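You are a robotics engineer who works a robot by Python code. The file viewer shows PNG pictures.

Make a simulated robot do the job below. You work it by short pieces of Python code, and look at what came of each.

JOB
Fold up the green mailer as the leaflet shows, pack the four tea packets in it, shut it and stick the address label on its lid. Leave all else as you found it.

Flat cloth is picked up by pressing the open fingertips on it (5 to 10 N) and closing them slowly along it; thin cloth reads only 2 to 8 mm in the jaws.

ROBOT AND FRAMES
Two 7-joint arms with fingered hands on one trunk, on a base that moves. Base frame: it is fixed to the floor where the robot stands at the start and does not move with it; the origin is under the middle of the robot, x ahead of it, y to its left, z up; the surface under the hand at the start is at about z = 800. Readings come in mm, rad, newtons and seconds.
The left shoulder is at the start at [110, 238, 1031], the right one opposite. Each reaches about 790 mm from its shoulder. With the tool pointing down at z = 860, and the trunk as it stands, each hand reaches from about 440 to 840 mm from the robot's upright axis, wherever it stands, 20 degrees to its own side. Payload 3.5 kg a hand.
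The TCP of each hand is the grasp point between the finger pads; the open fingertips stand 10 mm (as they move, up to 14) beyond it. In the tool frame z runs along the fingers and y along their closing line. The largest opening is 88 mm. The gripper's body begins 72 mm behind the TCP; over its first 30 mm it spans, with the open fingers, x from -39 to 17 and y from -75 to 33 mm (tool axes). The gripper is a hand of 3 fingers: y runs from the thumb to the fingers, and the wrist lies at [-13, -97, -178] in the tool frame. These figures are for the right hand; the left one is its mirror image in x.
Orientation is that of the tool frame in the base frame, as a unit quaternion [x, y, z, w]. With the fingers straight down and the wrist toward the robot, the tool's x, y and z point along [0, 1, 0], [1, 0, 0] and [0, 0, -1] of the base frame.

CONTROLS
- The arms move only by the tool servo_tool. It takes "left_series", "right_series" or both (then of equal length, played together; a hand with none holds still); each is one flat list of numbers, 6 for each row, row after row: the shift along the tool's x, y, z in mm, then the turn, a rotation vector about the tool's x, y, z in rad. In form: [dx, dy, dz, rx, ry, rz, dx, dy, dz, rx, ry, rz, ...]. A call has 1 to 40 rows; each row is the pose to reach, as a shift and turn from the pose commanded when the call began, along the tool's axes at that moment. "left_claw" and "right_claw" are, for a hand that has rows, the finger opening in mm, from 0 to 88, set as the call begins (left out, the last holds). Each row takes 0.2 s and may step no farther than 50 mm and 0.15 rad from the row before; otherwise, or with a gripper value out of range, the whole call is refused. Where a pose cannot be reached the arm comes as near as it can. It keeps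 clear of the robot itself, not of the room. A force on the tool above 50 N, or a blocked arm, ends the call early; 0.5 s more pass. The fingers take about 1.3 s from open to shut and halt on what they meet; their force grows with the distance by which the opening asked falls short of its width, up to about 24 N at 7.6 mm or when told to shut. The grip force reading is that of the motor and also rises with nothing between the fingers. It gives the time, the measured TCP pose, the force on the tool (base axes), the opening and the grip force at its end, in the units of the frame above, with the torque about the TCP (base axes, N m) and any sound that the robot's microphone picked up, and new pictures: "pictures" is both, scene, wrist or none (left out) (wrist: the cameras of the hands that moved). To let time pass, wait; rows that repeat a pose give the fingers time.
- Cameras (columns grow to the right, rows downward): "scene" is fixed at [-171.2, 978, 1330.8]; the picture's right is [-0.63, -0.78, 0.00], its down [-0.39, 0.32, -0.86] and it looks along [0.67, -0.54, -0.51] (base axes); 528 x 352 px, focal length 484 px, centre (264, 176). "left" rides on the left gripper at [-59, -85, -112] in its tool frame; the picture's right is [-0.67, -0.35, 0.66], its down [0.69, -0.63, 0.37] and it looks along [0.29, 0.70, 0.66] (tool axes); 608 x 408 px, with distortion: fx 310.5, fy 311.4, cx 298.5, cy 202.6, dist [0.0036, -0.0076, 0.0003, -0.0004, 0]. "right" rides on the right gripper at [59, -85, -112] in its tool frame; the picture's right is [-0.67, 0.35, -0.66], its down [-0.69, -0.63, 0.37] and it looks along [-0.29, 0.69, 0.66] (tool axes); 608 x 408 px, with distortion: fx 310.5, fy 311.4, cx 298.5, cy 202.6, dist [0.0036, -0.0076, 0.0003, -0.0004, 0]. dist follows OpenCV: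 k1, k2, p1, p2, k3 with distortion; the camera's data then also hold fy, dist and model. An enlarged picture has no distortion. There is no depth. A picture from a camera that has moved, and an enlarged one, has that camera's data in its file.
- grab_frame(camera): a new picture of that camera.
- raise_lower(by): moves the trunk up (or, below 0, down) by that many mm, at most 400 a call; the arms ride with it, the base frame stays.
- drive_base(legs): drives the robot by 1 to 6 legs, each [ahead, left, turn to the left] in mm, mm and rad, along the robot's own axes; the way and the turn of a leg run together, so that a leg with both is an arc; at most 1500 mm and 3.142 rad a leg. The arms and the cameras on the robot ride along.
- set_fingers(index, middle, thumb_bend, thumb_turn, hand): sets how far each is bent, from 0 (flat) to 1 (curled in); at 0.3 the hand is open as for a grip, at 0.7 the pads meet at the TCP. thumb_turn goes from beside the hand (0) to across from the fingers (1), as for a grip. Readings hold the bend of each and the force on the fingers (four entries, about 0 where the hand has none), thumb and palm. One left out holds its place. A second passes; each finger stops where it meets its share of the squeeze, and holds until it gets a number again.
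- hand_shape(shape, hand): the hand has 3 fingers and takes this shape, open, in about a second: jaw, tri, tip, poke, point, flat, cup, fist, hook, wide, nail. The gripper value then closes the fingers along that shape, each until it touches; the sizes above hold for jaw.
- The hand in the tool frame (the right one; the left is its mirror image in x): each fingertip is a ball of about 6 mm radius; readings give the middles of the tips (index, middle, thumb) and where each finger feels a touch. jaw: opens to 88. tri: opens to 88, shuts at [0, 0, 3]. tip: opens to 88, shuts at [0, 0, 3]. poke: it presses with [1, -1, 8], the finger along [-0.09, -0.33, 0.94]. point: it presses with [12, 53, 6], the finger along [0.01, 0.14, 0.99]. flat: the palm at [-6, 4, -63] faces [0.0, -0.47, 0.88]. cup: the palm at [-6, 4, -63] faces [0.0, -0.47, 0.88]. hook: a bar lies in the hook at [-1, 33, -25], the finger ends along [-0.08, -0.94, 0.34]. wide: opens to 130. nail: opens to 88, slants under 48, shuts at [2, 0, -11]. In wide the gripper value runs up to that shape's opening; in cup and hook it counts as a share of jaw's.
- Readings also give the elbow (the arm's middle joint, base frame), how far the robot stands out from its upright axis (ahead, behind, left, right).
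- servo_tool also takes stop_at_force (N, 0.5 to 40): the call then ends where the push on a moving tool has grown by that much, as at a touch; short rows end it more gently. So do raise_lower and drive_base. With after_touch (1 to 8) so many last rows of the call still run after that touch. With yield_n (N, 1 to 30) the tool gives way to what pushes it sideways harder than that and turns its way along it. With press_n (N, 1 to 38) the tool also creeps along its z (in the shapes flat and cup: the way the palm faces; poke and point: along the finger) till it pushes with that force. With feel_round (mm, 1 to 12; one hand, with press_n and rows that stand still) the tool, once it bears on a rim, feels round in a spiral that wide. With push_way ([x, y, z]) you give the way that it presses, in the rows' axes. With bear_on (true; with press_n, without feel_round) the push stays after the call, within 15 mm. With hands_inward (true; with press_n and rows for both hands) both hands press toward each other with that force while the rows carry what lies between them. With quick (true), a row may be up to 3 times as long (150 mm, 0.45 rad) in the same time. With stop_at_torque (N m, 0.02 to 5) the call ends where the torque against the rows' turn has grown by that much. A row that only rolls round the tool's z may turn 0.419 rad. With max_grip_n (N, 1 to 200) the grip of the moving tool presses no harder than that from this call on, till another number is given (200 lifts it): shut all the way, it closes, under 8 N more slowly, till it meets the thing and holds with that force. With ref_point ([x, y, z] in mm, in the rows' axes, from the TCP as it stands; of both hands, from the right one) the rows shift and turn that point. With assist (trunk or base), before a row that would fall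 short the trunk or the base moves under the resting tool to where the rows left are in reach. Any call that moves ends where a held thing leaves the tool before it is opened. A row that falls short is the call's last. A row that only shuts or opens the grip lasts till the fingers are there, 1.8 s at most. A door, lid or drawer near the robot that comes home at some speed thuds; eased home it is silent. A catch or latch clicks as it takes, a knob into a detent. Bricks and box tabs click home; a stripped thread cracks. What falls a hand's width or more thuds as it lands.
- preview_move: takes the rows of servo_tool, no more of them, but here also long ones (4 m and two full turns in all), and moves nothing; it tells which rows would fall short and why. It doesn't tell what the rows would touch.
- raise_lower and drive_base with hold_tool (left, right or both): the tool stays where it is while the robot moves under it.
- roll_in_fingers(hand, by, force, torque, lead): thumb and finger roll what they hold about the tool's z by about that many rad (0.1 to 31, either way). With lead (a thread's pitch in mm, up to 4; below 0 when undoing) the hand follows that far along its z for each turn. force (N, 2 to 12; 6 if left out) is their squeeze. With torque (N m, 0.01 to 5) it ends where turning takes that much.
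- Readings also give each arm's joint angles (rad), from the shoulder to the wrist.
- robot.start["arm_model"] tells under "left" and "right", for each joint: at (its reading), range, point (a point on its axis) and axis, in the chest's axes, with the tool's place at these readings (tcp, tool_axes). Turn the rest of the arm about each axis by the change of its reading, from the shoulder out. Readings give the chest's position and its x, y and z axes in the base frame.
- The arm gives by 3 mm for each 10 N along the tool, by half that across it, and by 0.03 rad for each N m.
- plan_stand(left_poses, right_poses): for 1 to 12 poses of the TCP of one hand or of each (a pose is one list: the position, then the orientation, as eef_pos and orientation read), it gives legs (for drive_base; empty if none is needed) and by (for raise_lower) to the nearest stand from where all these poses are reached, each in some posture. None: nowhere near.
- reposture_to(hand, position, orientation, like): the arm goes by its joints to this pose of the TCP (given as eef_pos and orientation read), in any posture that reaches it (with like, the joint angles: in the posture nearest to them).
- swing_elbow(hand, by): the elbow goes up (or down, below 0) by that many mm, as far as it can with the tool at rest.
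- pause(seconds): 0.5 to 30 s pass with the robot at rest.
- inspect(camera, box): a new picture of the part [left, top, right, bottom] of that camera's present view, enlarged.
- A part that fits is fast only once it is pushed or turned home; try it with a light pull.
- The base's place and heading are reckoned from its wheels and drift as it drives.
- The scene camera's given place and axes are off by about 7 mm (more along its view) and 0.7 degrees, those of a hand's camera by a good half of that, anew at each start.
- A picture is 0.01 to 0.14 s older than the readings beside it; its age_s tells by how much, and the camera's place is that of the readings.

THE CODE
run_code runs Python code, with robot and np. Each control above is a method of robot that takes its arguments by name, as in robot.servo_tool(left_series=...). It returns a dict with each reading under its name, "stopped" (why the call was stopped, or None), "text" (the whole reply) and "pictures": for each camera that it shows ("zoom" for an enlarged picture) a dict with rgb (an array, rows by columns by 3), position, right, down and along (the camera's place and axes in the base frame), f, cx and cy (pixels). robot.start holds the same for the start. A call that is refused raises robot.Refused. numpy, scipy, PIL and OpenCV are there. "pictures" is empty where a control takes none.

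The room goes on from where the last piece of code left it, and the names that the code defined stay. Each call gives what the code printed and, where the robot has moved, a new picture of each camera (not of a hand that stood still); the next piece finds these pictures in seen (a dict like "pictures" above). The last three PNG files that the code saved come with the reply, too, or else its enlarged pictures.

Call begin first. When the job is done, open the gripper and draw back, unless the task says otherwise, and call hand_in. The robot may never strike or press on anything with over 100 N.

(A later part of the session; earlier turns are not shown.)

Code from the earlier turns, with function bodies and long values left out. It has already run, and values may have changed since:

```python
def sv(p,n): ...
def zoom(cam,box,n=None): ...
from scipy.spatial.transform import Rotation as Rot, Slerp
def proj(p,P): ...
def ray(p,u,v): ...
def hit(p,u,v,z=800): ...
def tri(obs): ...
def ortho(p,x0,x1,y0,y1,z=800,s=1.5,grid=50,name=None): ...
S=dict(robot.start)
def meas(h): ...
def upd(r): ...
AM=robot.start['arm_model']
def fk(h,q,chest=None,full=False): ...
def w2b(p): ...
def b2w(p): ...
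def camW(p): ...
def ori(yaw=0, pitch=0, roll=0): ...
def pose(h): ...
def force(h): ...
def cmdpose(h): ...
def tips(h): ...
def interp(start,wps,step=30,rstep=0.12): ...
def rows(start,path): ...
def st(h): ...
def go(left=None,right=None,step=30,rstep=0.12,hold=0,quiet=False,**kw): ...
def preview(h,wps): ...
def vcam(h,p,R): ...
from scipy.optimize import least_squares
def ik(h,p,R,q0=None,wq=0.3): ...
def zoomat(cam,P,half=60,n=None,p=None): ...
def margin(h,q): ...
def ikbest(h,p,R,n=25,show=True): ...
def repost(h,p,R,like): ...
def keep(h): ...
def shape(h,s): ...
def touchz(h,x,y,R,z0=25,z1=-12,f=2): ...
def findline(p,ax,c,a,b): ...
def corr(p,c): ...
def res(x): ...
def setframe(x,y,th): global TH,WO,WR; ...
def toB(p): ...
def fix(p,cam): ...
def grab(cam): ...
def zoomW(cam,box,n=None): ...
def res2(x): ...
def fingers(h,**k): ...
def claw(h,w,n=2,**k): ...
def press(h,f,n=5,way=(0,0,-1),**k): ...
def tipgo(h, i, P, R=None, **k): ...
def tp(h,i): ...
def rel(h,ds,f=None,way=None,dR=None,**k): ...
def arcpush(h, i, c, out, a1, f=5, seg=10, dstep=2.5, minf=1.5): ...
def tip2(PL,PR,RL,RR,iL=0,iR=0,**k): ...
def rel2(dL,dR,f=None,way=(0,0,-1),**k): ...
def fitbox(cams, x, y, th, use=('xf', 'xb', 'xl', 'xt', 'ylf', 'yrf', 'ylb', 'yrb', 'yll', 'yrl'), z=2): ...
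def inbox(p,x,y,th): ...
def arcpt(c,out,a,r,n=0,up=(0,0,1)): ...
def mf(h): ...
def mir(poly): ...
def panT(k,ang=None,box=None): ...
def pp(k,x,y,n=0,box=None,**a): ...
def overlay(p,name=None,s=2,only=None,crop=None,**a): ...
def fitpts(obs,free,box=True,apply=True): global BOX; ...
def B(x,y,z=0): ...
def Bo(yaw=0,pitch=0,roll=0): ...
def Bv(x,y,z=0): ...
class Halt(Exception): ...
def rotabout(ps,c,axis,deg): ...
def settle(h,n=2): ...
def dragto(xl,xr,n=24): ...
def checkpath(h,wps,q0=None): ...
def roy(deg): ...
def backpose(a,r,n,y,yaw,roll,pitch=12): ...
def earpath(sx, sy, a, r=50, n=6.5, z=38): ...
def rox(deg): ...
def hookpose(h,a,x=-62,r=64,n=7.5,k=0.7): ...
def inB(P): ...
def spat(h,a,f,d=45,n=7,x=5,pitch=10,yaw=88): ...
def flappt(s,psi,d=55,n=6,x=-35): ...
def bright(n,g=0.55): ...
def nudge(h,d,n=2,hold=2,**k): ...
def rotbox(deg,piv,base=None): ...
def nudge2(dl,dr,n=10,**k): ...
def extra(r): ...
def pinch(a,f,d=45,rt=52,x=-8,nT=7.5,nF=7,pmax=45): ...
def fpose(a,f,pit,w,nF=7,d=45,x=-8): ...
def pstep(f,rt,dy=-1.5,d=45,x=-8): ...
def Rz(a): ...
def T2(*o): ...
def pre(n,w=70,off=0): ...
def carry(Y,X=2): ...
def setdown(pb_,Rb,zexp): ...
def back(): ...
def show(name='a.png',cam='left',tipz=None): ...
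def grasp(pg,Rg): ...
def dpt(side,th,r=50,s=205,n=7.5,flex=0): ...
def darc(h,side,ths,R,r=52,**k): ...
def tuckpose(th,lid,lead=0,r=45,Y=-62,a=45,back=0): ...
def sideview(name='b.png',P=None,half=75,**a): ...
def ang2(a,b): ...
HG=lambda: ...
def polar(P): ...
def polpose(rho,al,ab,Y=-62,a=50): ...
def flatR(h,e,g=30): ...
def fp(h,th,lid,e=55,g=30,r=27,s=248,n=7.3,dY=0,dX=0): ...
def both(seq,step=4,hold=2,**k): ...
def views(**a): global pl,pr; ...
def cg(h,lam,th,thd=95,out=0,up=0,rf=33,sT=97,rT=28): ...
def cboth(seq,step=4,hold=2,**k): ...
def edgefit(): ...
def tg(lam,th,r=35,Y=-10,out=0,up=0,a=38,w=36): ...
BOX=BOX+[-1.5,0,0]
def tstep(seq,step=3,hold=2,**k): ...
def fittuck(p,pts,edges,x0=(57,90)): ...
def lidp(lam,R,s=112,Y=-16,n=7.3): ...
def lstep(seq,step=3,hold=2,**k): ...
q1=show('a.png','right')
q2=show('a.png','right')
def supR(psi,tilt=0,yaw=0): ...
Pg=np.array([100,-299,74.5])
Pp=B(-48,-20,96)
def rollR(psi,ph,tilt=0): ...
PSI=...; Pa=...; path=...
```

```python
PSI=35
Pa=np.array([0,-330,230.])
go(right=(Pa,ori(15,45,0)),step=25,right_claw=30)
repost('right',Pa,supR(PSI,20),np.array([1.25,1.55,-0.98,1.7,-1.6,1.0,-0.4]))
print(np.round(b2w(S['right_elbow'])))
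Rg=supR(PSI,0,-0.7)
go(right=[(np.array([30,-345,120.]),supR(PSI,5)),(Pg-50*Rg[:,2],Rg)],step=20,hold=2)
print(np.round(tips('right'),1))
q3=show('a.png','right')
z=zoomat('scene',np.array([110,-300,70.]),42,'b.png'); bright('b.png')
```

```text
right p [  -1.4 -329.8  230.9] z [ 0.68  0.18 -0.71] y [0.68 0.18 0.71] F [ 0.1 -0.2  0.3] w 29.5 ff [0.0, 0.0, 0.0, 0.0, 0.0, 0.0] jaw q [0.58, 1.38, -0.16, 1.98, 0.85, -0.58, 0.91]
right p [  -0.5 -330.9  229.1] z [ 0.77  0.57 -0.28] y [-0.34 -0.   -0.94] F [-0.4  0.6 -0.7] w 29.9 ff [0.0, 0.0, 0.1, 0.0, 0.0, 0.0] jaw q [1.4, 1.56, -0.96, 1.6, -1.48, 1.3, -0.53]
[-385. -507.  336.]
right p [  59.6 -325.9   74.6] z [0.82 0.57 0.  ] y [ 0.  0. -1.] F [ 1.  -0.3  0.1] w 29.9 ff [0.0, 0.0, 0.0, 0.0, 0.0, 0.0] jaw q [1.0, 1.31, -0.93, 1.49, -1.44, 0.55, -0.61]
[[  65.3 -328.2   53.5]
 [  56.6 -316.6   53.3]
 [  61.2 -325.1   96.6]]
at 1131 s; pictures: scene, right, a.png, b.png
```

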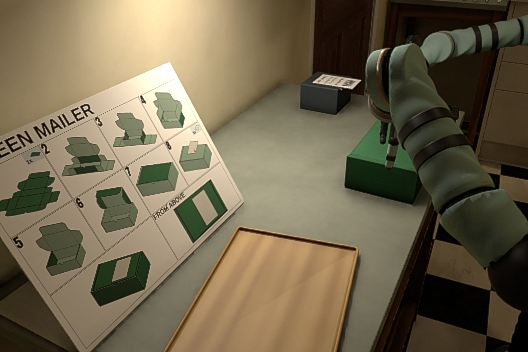

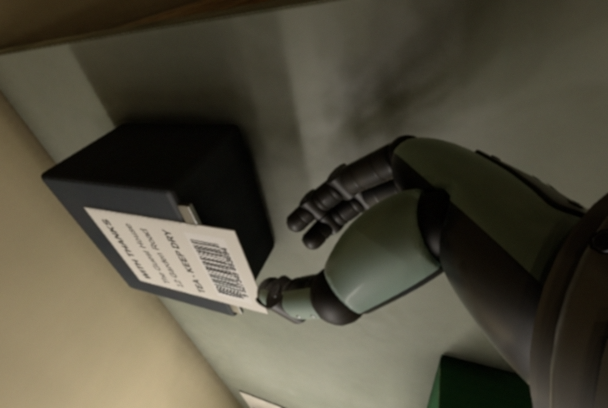

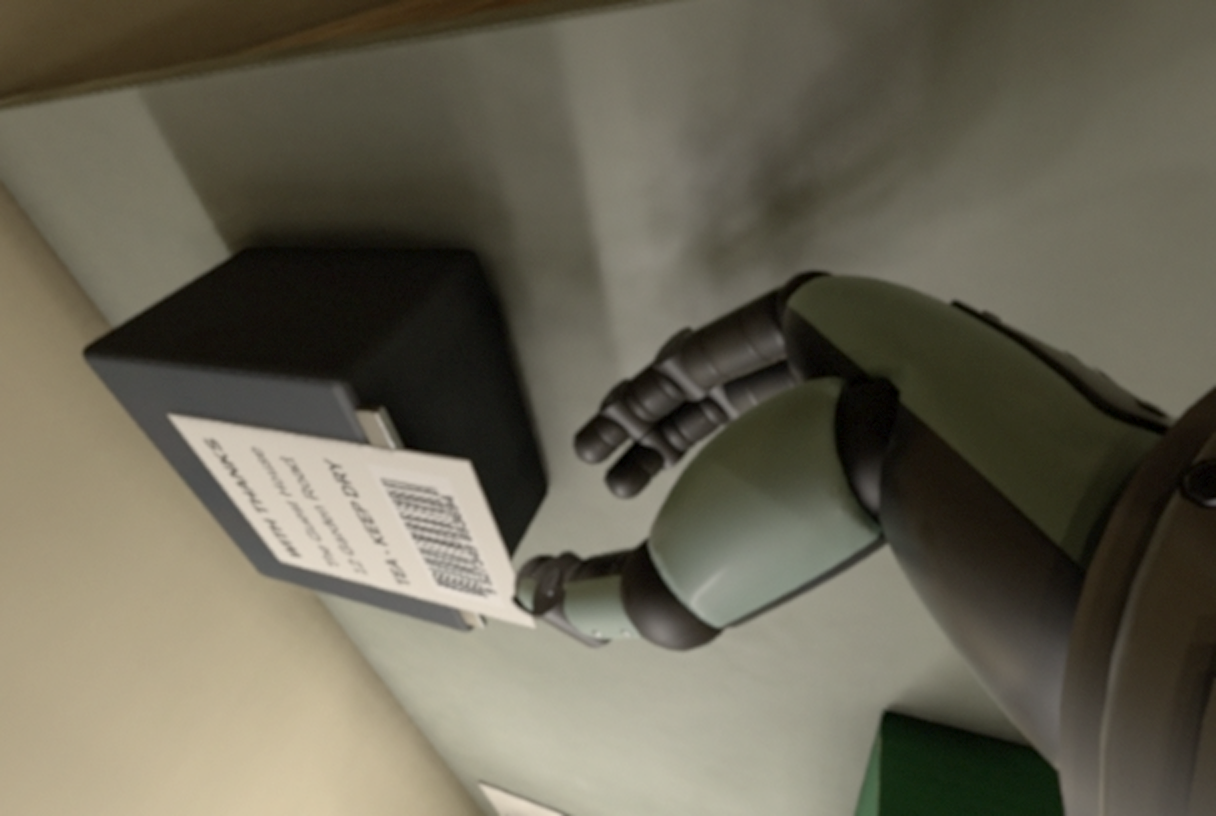

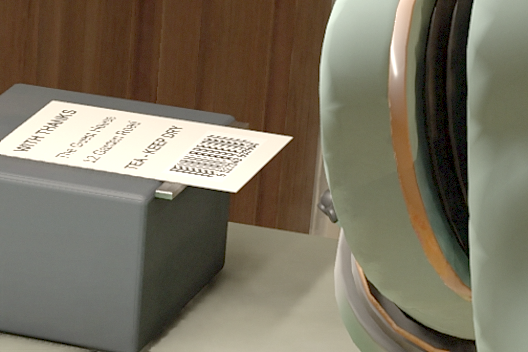

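```python
LB=np.array([T2((q1,335,201),(q2,289,326),(q3,535,627)),T2((q1,493,360),(q2,476,492),(q3,471,461)),T2((q1,602,231),(q2,471,422),(q3,166,413)),T2((q1,494,105),(q2,355,314),(q3,283,565))])
print([np.round(hit(q3,u/2-.25,v/2-.25,74.3),1).tolist() for u,v in [(535,627),(471,461)]])
go(left=(np.array([-150,260,130.]),ori(-70,5,0)),step=25)
e0=(LB[0]+LB[1])/2
Pg=np.array([e0[0]+9.5,e0[1],e0[2]])
go(right=[(Pg-20*Rg[:,2],Rg),(Pg,Rg)],step=6,hold=2,right_claw=22)
print(np.round(tips('right'),1))
q4=show('a.png','right')
z=zoomat('scene',np.array([110,-300,70.]),42,'b.png'); bright('b.png')
```

```text
[  90.3 -260.5   74.4] [[-0.3, 0.3], [-0.0, -0.1], [-0.4, 0.1]]
[  87.6 -337.6   75.1] [[-0.5, 1.3], [-0.4, -0.5], [-1.6, 0.5]]
[ 203.8 -339.1   74.8] [[-0.5, 0.4], [-0.1, 0.1], [-1.3, 0.5]]
[ 202.8 -262.2   75.8] [[-0.8, 0.9], [0.1, -0.9], [-1.0, -0.3]]
[[90.0, -260.7, 74.3], [87.3, -337.3, 74.3]]
left p [-149.8  259.7  128.8] z [ 0.03 -0.09 -1.  ] y [ 0.33 -0.94  0.1 ] F [-1.2 -0.7 -0.6] w 64.2 ff [0.0, 0.0, 0.0, 0.0, 0.0, 0.1] jaw q [0.62, 1.17, -0.03, 1.97, 2.26, -1.68, -0.04]
right p [  99.2 -300.    75.7] z [0.83 0.56 0.  ] y [ 0. -0. -1.] F [ 0.4  0.2 -0.6] w 20.9 ff [0.1, 0.1, 0.1, 0.1, 0.0, 0.1] jaw q [1.12, 1.18, -0.99, 1.35, -1.52, 0.59, -0.56]
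[[ 104.1 -302.5   59.3]
 [  96.8 -290.6   60.1]
 [ 100.8 -299.4   92.7]]
at 1135 s; pictures: scene, right, left, a.png, b.png
```

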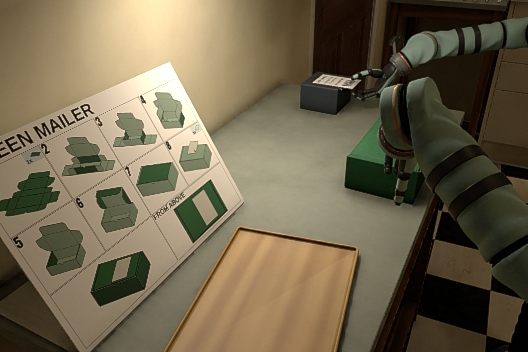

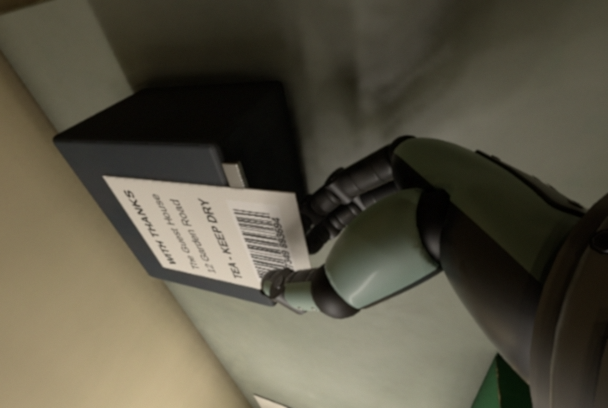

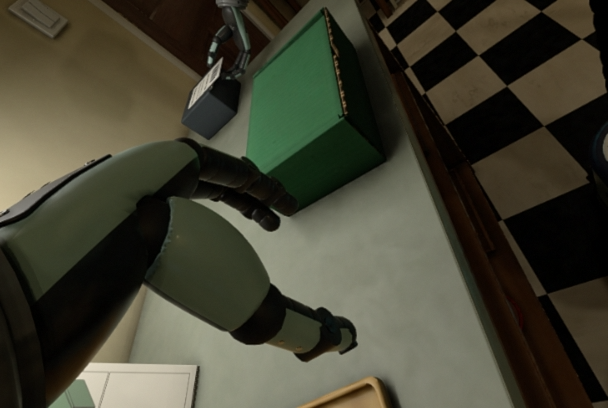

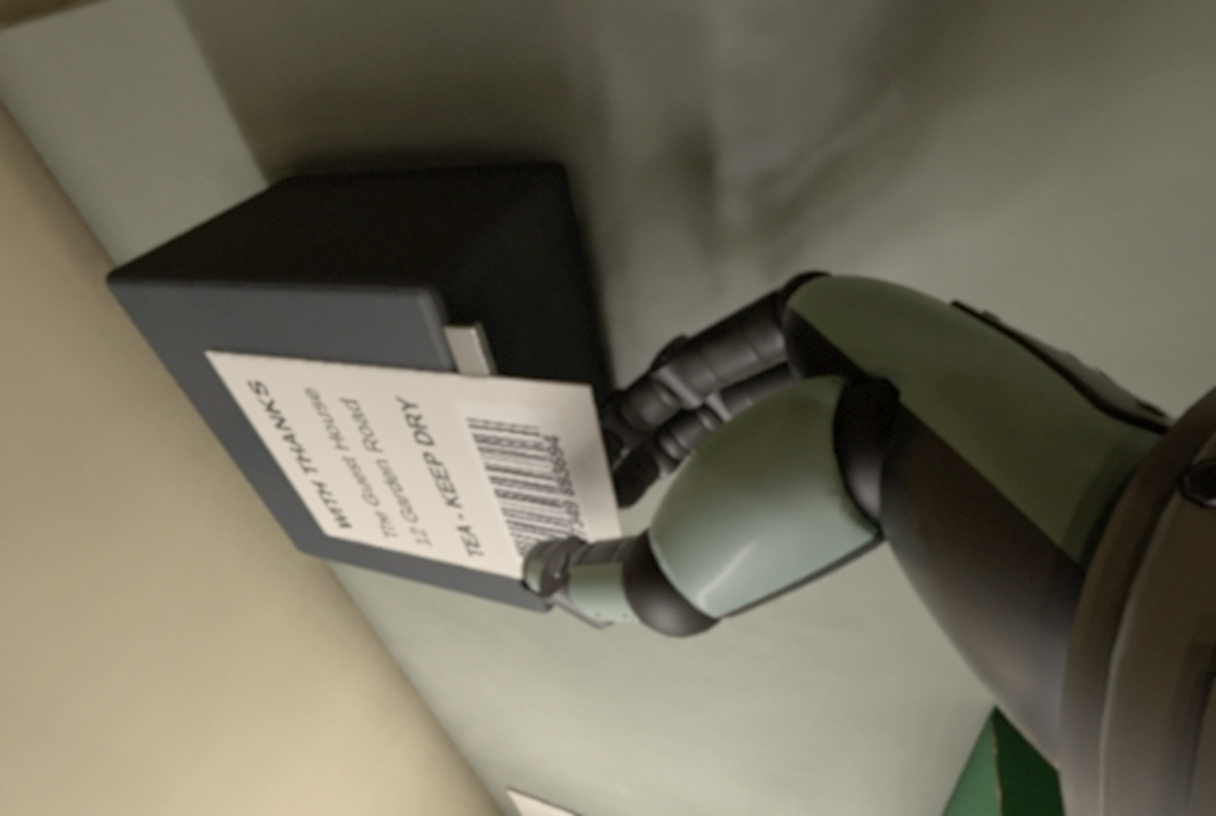

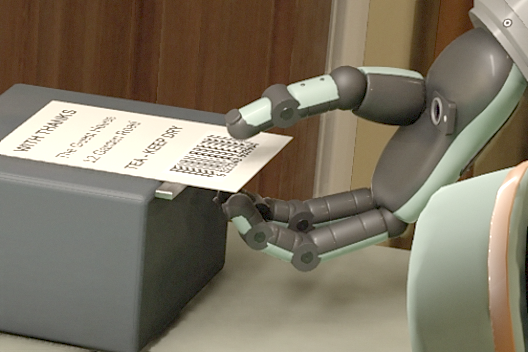

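```python
Rg=supR(PSI,10,-0.7)
go(right=(Pg+[0,0,0.3],Rg),step=3,rstep=0.05,hold=3)
claw('right',10,4,max_grip_n=7)
print(np.round(tips('right'),1))
claw('right',0,6,max_grip_n=7)
print(np.round(tips('right'),1),S['right_touch'],np.round(force('right'),1))
q4=show('a.png','right')
z=zoomat('scene',np.array([110,-300,70.]),42,'b.png'); bright('b.png')
```

```text
right p [  97.4 -299.7   74.5] z [ 0.82  0.56 -0.14] y [-0.17 -0.   -0.98] F [ 0.5 -0.4  0.1] w 20.9 ff [0.0, 0.1, 0.0, 0.0, 0.1, 0.0] jaw q [1.23, 1.16, -1.05, 1.27, -1.52, 0.82, -0.59]
right w 10.6 [[5.3, 10.3, 3.2], [-9.6, 10.5, 3.2], [0.1, -11.9, 2.9]] [0.0, 0.0, 0.0, 0.1, 0.0, 0.1]
[[ 101.2 -302.3   63.3]
 [  92.9 -290.    64.5]
 [ 101.9 -298.1   85.7]]
right w 0.1 [[5.2, 3.1, 1.7], [-10.1, 5.3, 3.7], [0.0, -5.5, 2.0]] [2.2, 3.2, 0.0, 0.0, 6.7, 0.1]
[[ 101.1 -302.9   70.8]
 [  93.9 -289.1   69.8]
 [ 100.  -298.4   79.7]] [[4.6, -0.9, -0.1], [-9.5, 1.6, 2.9], [0.3, -0.9, 3.0]] [-0.4 -0.   0.8]
at 1139 s; pictures: scene, right, a.png, b.png
```

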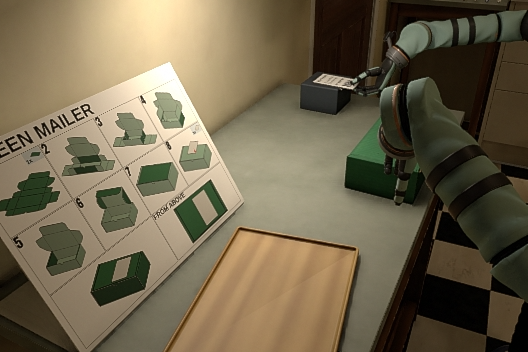

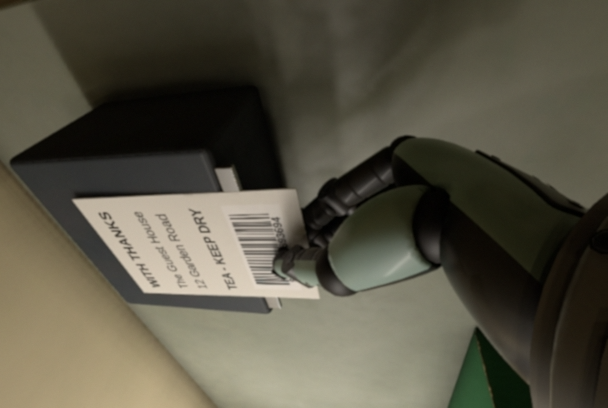

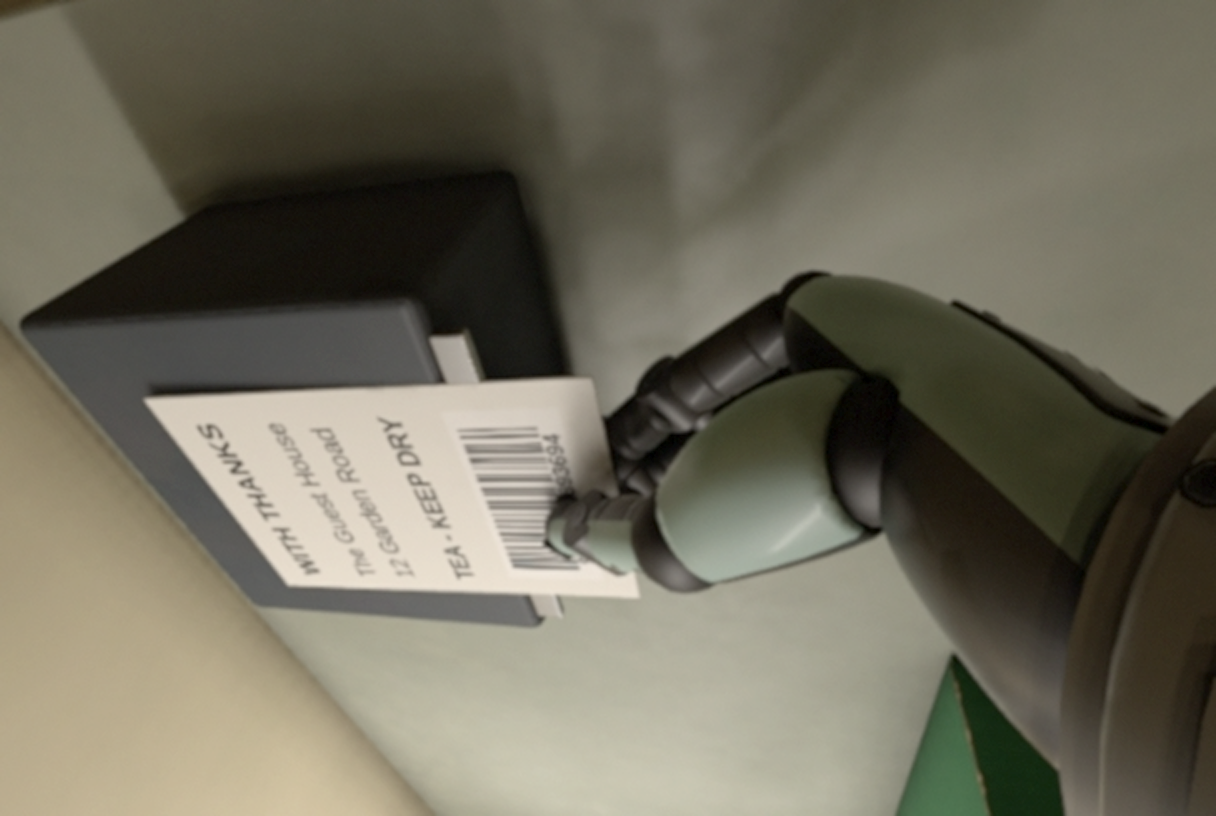

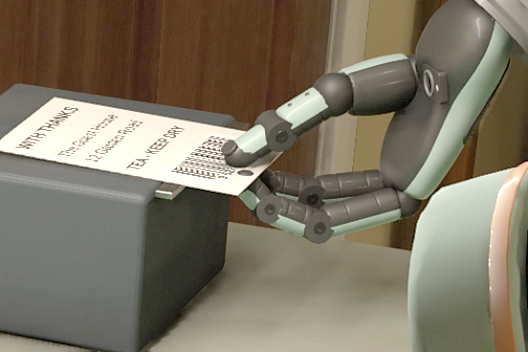

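```python
p,R=pose('right')
go(right=(p+[-2,0,8],R),step=2,hold=1,stop_at_force=4)
go(right=(p+[-15,0,40],R),step=5,hold=2,stop_at_force=4)
print(np.round(tips('right'),1),S['right_touch'])
q5=show('a.png','right')
z5=zoomat('scene',np.array([120,-300,100.]),42,'b.png'); bright('b.png')
```

```text
right p [  95.4 -299.5   80.9] z [ 0.82  0.56 -0.14] y [-0.17 -0.   -0.98] F [ 0.1 -0.9  0.7] w 0.1 ff [3.1, 2.8, 0.0, 0.0, 5.8, 0.0] jaw q [1.24, 1.18, -1.05, 1.29, -1.52, 0.82, -0.57]
right p [  82.7 -298.6  114.4] z [ 0.82  0.56 -0.14] y [-0.17 -0.   -0.98] F [-0.4 -0.3  0.7] w 0.1 ff [3.4, 2.6, 0.0, 0.1, 6.0, 0.1] jaw q [1.27, 1.26, -1.04, 1.39, -1.54, 0.86, -0.5]
[[  86.9 -300.8  109.8]
 [  78.6 -290.4  112.9]
 [  85.3 -297.4  119.5]] [[5.5, -0.4, 2.0], [-8.5, -1.5, 2.3], [0.2, -0.8, 3.7]]
at 1143 s; pictures: scene, right, a.png, b.png
```

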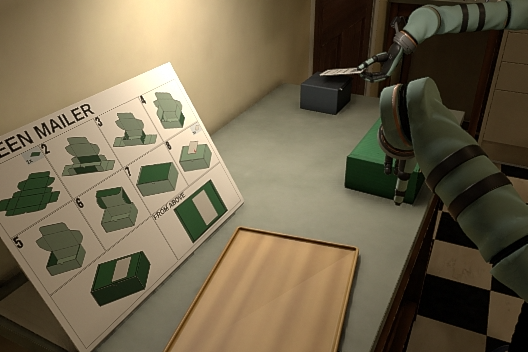

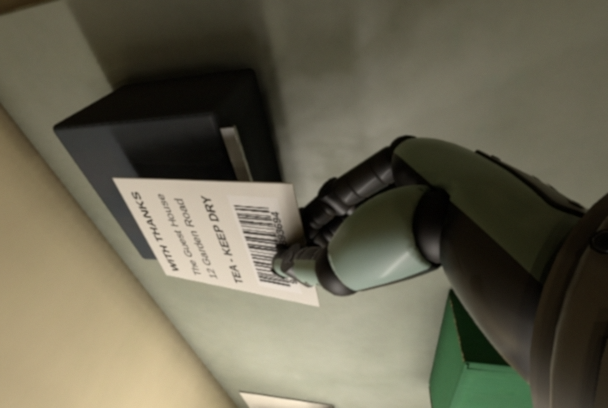

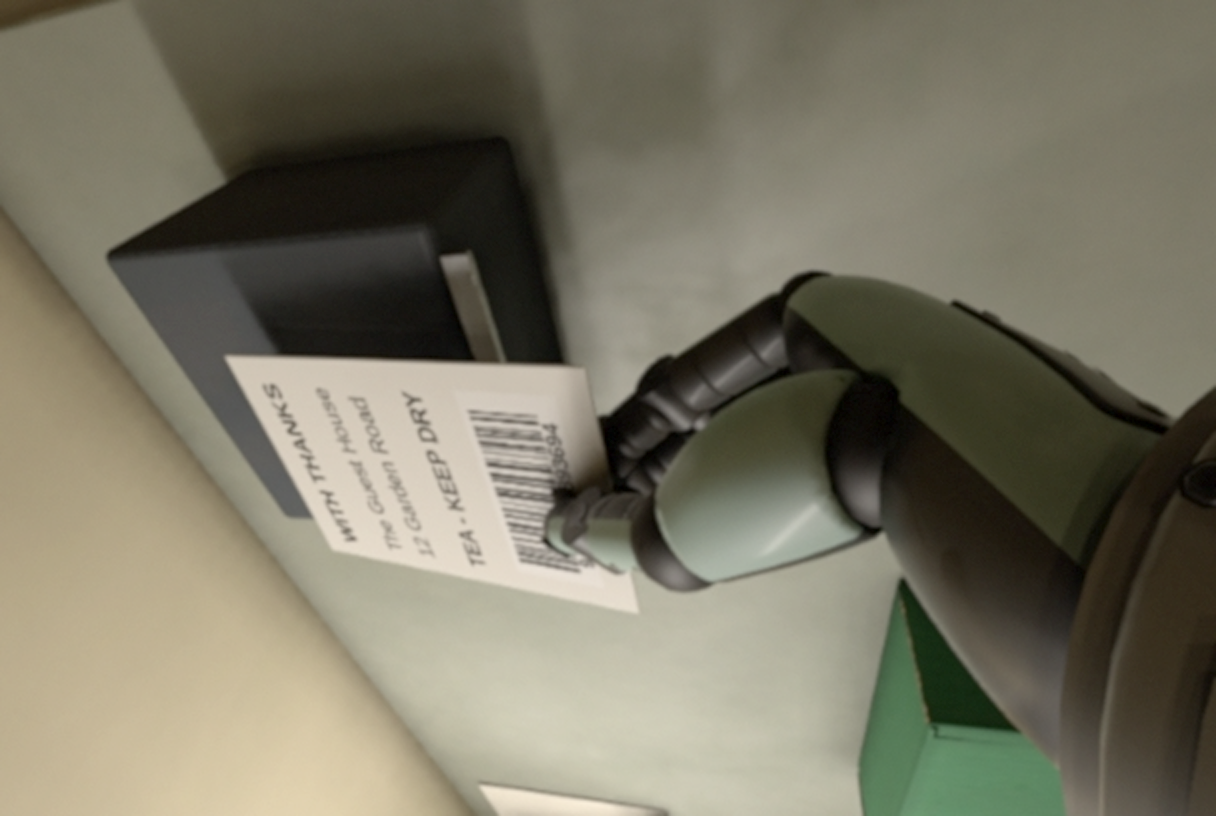

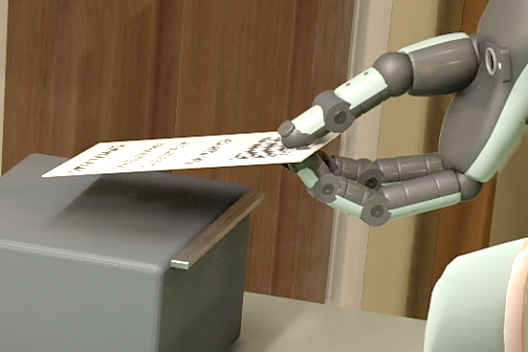

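```python
LL,LW=115.3,77.2
LC=np.array([[-LL/2,LW/2,0],[-LL/2,-LW/2,0],[LL/2,-LW/2,0],[LL/2,LW/2,0]])
def labelfit(obs,x0):
    # obs: (pic,corner,u,v) in 2x pixels
    def f(v):
        R=Rot.from_euler('ZYX',v[3:],degrees=True).as_matrix()
        return np.concatenate([proj(p,v[:3]+R@LC[i])-[u/2-.25,w/2-.25] for p,i,u,w in obs])
    s=least_squares(f,x0); print('label',np.round(s.x,1),'res',np.round(s.fun,1))
    return s.x[:3],Rot.from_euler('ZYX',s.x[3:],degrees=True).as_matrix()
def corners(p,guess):
    # refine the corners from the bright outline: fit four lines
    return guess
c,Rlab=labelfit([(q5,0,638,613),(q5,1,584,368),(q5,2,224,354),(q5,3,333,549)],[130,-299,105,0,12,0])
p,R=pose('right'); IH=(R.T@(c-p),R.T@Rlab)
print('tips in label frame',np.round((tips('right')-c)@Rlab,1))
r=upd(robot.pause(seconds=3)); q6=show('a.png','right')
```

```text
label [ 130.4 -297.3  106.2    2.2   10.6    6.3] res [ 0.3  0.1 -0.1 -0.1  0.2  0.3 -0.4 -0.4]
tips in label frame [[-43.5  -2.3  -4.3]
 [-51.9   8.5  -3.9]
 [-46.8   2.1   4.6]]
at 1146 s; pictures: scene, a.png
```

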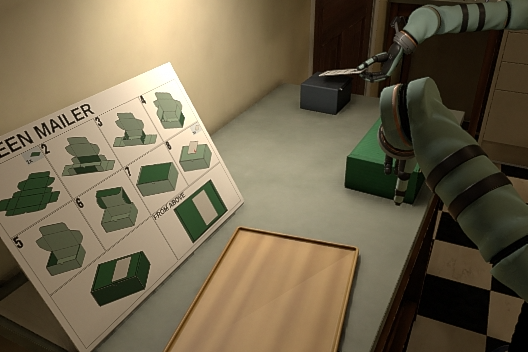

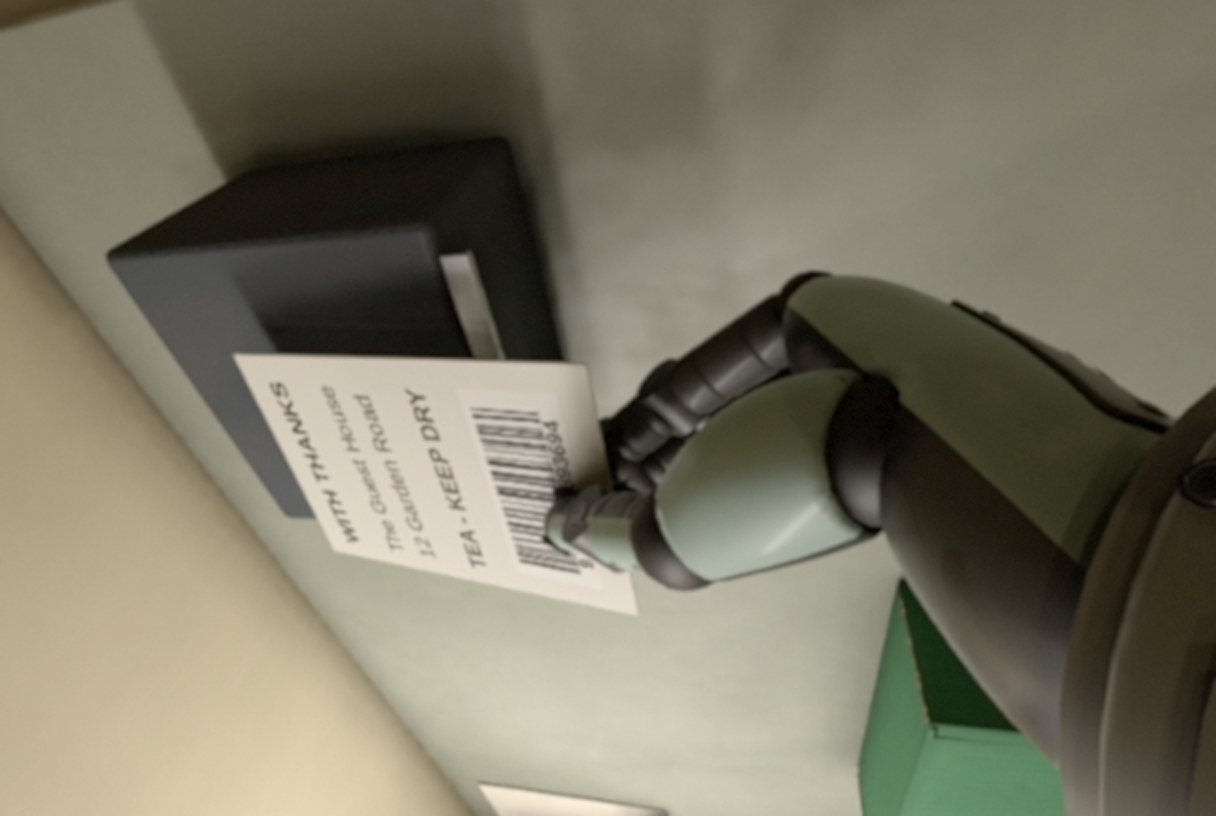

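```python
c,Rlab=labelfit([(q6,0,637,615),(q6,1,586,364),(q6,2,233,353),(q6,3,336,551)],[130,-299,105,0,12,0])
p,R=pose('right'); IH=(R.T@(c-p),R.T@Rlab)
def labpose(tau,h=0,X=2,Y=-20.5,zl=75.0):
    Rl_=Rz(BOX[2])@Rot.from_euler('y',tau,degrees=True).as_matrix()
    c=B(X+LL/2,Y,zl+h)-Rl_[:,0]*LL/2
    R=Rl_@IH[1].T; return c-R@IH[0],R
r=upd(robot.drive_base(legs=[[-45,0,0]])); extra(r)
p,R=pose('right')
wp=[(np.array([-10,-250,145.]),R),(np.array([-90,-130,150.]),labpose(16)[1]),labpose(16,h=35)]
checkpath('right',wp+[labpose(16)])
go(right=wp,step=15,rstep=0.06,hold=2)
go(left=(B(-20,190,150),Bo(-78,5,0)),step=20)
pr=grab('right'); overlay(pr,'a.png',only=['lid','front','tL','tR','base']); pl=grab('left'); overlay(pl,'b.png',only=['lid','front','tL','tR','base']);
```

```text
label [ 130.4 -296.4  105.     2.7   11.     8.3] res [ 0.6  0.1 -0.3  0.   0.4  0.3 -0.7 -0.4]
[ -10. -250.  145.] e 0.0 m 0.81 [ 1.29  1.35 -1.05  1.7  -1.74  0.85 -0.15]
[ -90. -130.  150.] e 0.0 m 0.44 [ 1.49  1.2  -1.14  2.08 -2.29  1.25  0.43]
[-136.  -25.  139.] e 0.0 m 0.31 [ 1.6   0.91 -1.23  2.14 -2.55  1.46  0.71]
[-136.  -25.  104.] e 0.0 m 0.22 [ 1.53  0.88 -1.27  2.13 -2.64  1.42  0.75]
right p [-135.1  -24.5  139.4] z [ 0.82  0.5  -0.29] y [-0.26 -0.13 -0.96] F [-0.  -0.5  0.6] w 0.1 ff [3.5, 2.1, 0.0, 0.1, 5.6, 0.1] jaw q [1.63, 0.92, -1.27, 2.16, -2.54, 1.43, 0.76]
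left p [-106.4  184.4  149.5] z [ 0.01 -0.08 -1.  ] y [ 0.18 -0.98  0.09] F [0.2 0.4 0.1] w 64.2 ff [0.0, 0.1, 0.0, 0.1, 0.1, 0.0] jaw q [1.1, 0.94, -0.37, 1.59, 2.26, -1.82, -0.1]
at 1154 s; pictures: scene, right, left, a.png, b.png
```

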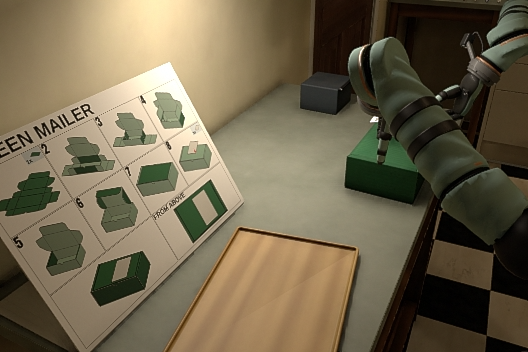

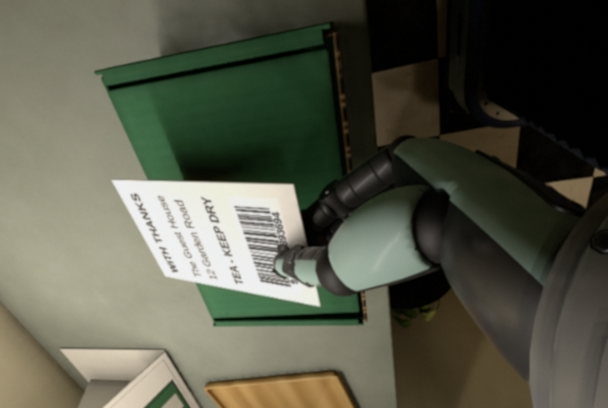

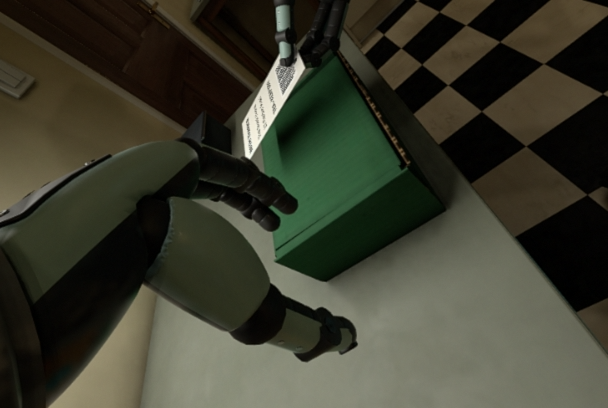

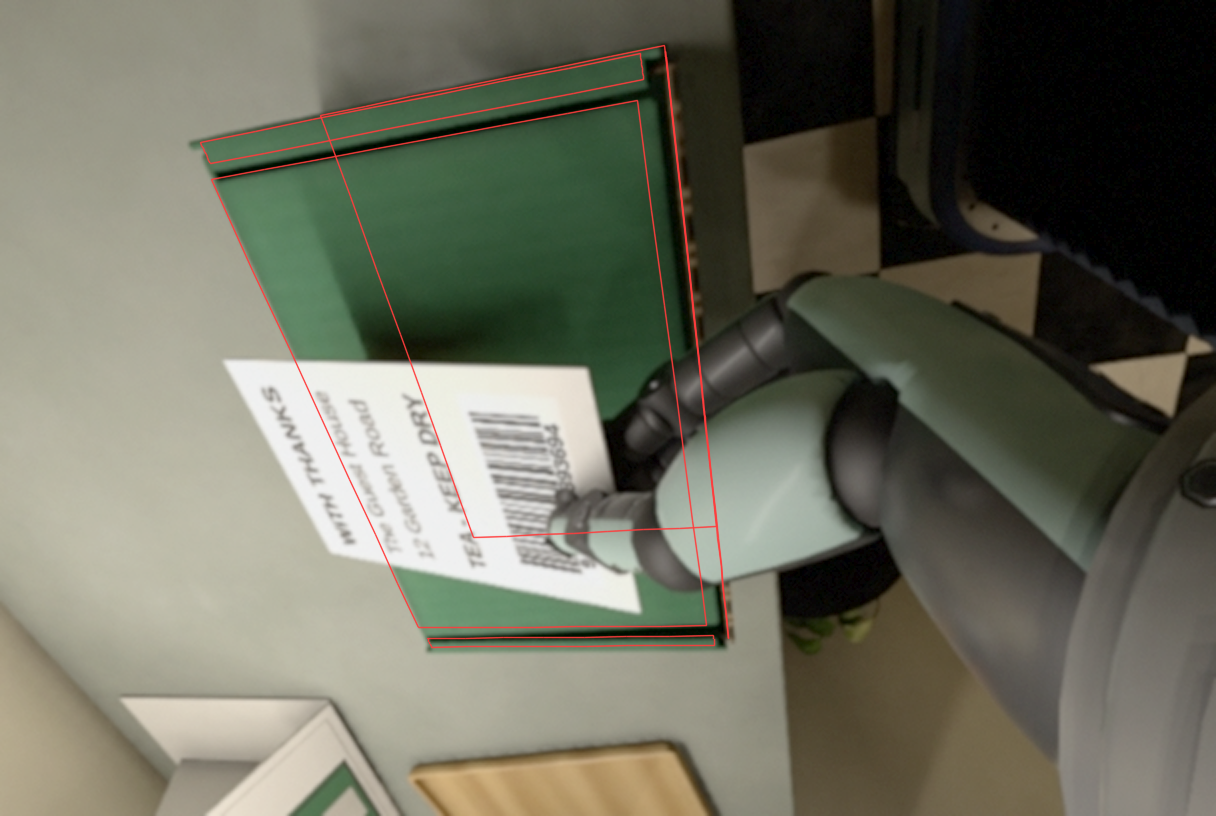

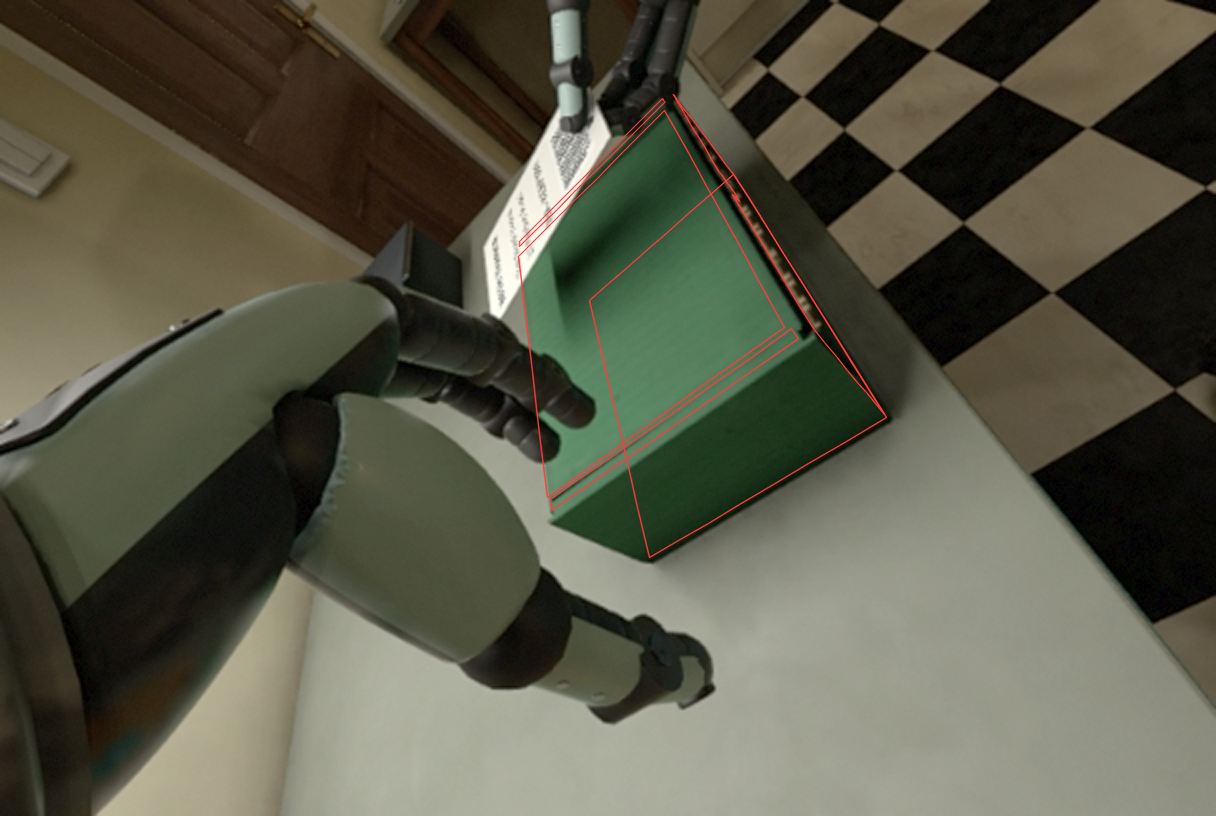

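```python
def H2(p,u,v,z): return hit(p,u/2-.25,v/2-.25,z)
top=[H2(pr,u,v,76.5) for u,v in [(190,145),(665,45),(727,650),(427,652)]]
lidc=[H2(pr,u,v,74.5) for u,v in [(213,180),(651,97),(716,626),(419,628)]]
print(np.round(inB(np.array(top)),1)); print(np.round(inB(np.array(lidc)),1))
print([np.round(inB(H2(pl,u,v,z)),1).tolist() for u,v,z in [(551,521,76.5),(811,334,76.5),(650,561,0),(891,420,0)]])
c,Rlab=labelfit([(pr,0,641,613),(pr,1,587,367),(pr,2,223,361),(pr,3,331,552)],[-90,-25,125,0,16,0])
p,R=pose('right'); IH=(R.T@(c-p),R.T@Rlab)
print(np.round(inB(c+LC@Rlab.T),1))
print('left cam sees', np.round(proj(pl,c+LC@Rlab.T)*2))
```

```text
[[  69.3 -111.8   76.5]
 [ -72.5 -112.7   76.5]
 [ -71.1  114.7   76.5]
 [  68.9  115.1   76.5]]
[[  68.7 -101.3   74.5]
 [ -67.3 -101.5   74.5]
 [ -67.6  102.    74.5]
 [  69.   100.8   74.5]]
[[66.5, 117.8, 76.5], [-71.0, 114.3, 76.5], [69.6, 113.7, 0.0], [-70.0, 113.8, 0.0]]
label [-89.5 -25.3 125.8  -1.6  14.2  -1.7] res [ 0.1 -0.3 -0.1  0.3 -0.  -0.7  0.2  0.7]
[[-52.1  19.7 138.8]
 [-51.6 -57.4 141. ]
 [ 60.1 -57.6 112.7]
 [ 59.7  19.6 110.5]]
left cam sees [[613. 140.]
 [583.  69.]
 [484. 249.]
 [493. 334.]]
at 1154 s; pictures: none, as the robot has not moved
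```

```python
go(right=labpose(16,h=7,X=0),step=5,rstep=0.04,hold=3)
shape('left','point')
Rk=Bo(-85,12,0); offL=np.array([-11,54.7,-0.6])
def lp(X,Y,z): return B(X,Y,z)-Rk@offL,Rk
wp=[lp(30,110,150),lp(50,10,135),lp(50,-18,112)]
checkpath('left',wp+[lp(50,-20,84)])
go(left=wp,step=20,hold=2)
print(np.round(inB(tips('left')),1),S['left_fingertips'])
pr=show('a.png','right'); pl=show('b.png','left')
z=zoomat('scene',B(0,-20,90),45,'c.png'); bright('c.png')
```

```text
right p [-138.5  -26.6  112.9] z [ 0.81  0.5  -0.29] y [-0.28 -0.1  -0.95] F [-0.2  0.1  0.5] w 0.1 ff [4.0, 1.9, 0.0, 0.1, 6.0, 0.0] jaw q [1.56, 0.91, -1.28, 2.15, -2.58, 1.39, 0.78]
left point [[-11.9, 53.8, -0.4], [8.0, -8.0, -43.1], [-17.7, 34.0, -18.5]] [0.28, 0.96, 0.09, 0.41]
[-52. 157. 138.] e 0.0 m 0.58 [ 1.22  0.73 -0.36  1.19  2.29 -1.88 -0.38]
[-35.  56. 123.] e 0.0 m 0.77 [ 1.32  0.52 -0.44  1.08  2.09 -1.73 -0.4 ]
[-36.  28. 100.] e 0.0 m 0.85 [ 1.31  0.46 -0.46  1.05  2.02 -1.66 -0.43]
[-36.  26.  72.] e 0.0 m 0.83 [ 1.27  0.43 -0.46  1.03  1.98 -1.62 -0.49]
left p [-37.2  27.2 100.4] z [ 0.01 -0.2  -0.98] y [ 0.06 -0.98  0.2 ] F [-0.6 -0.4 -0.3] w 80.7 ff [0.0, 0.1, 0.0, 0.0, 0.0, 0.0] point q [1.3, 0.46, -0.45, 1.1, 2.0, -1.67, -0.4]
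[[ 48.1 -17.  111.2]
 [ 61.5  51.1 146.5]
 [ 41.5  13.2 128.9]] [[-11.2, 52.3, -0.1], [8.0, -5.7, -48.3], [-15.2, 25.9, -23.7]]
at 1162 s; pictures: scene, right, left, a.png, b.png, c.png
```

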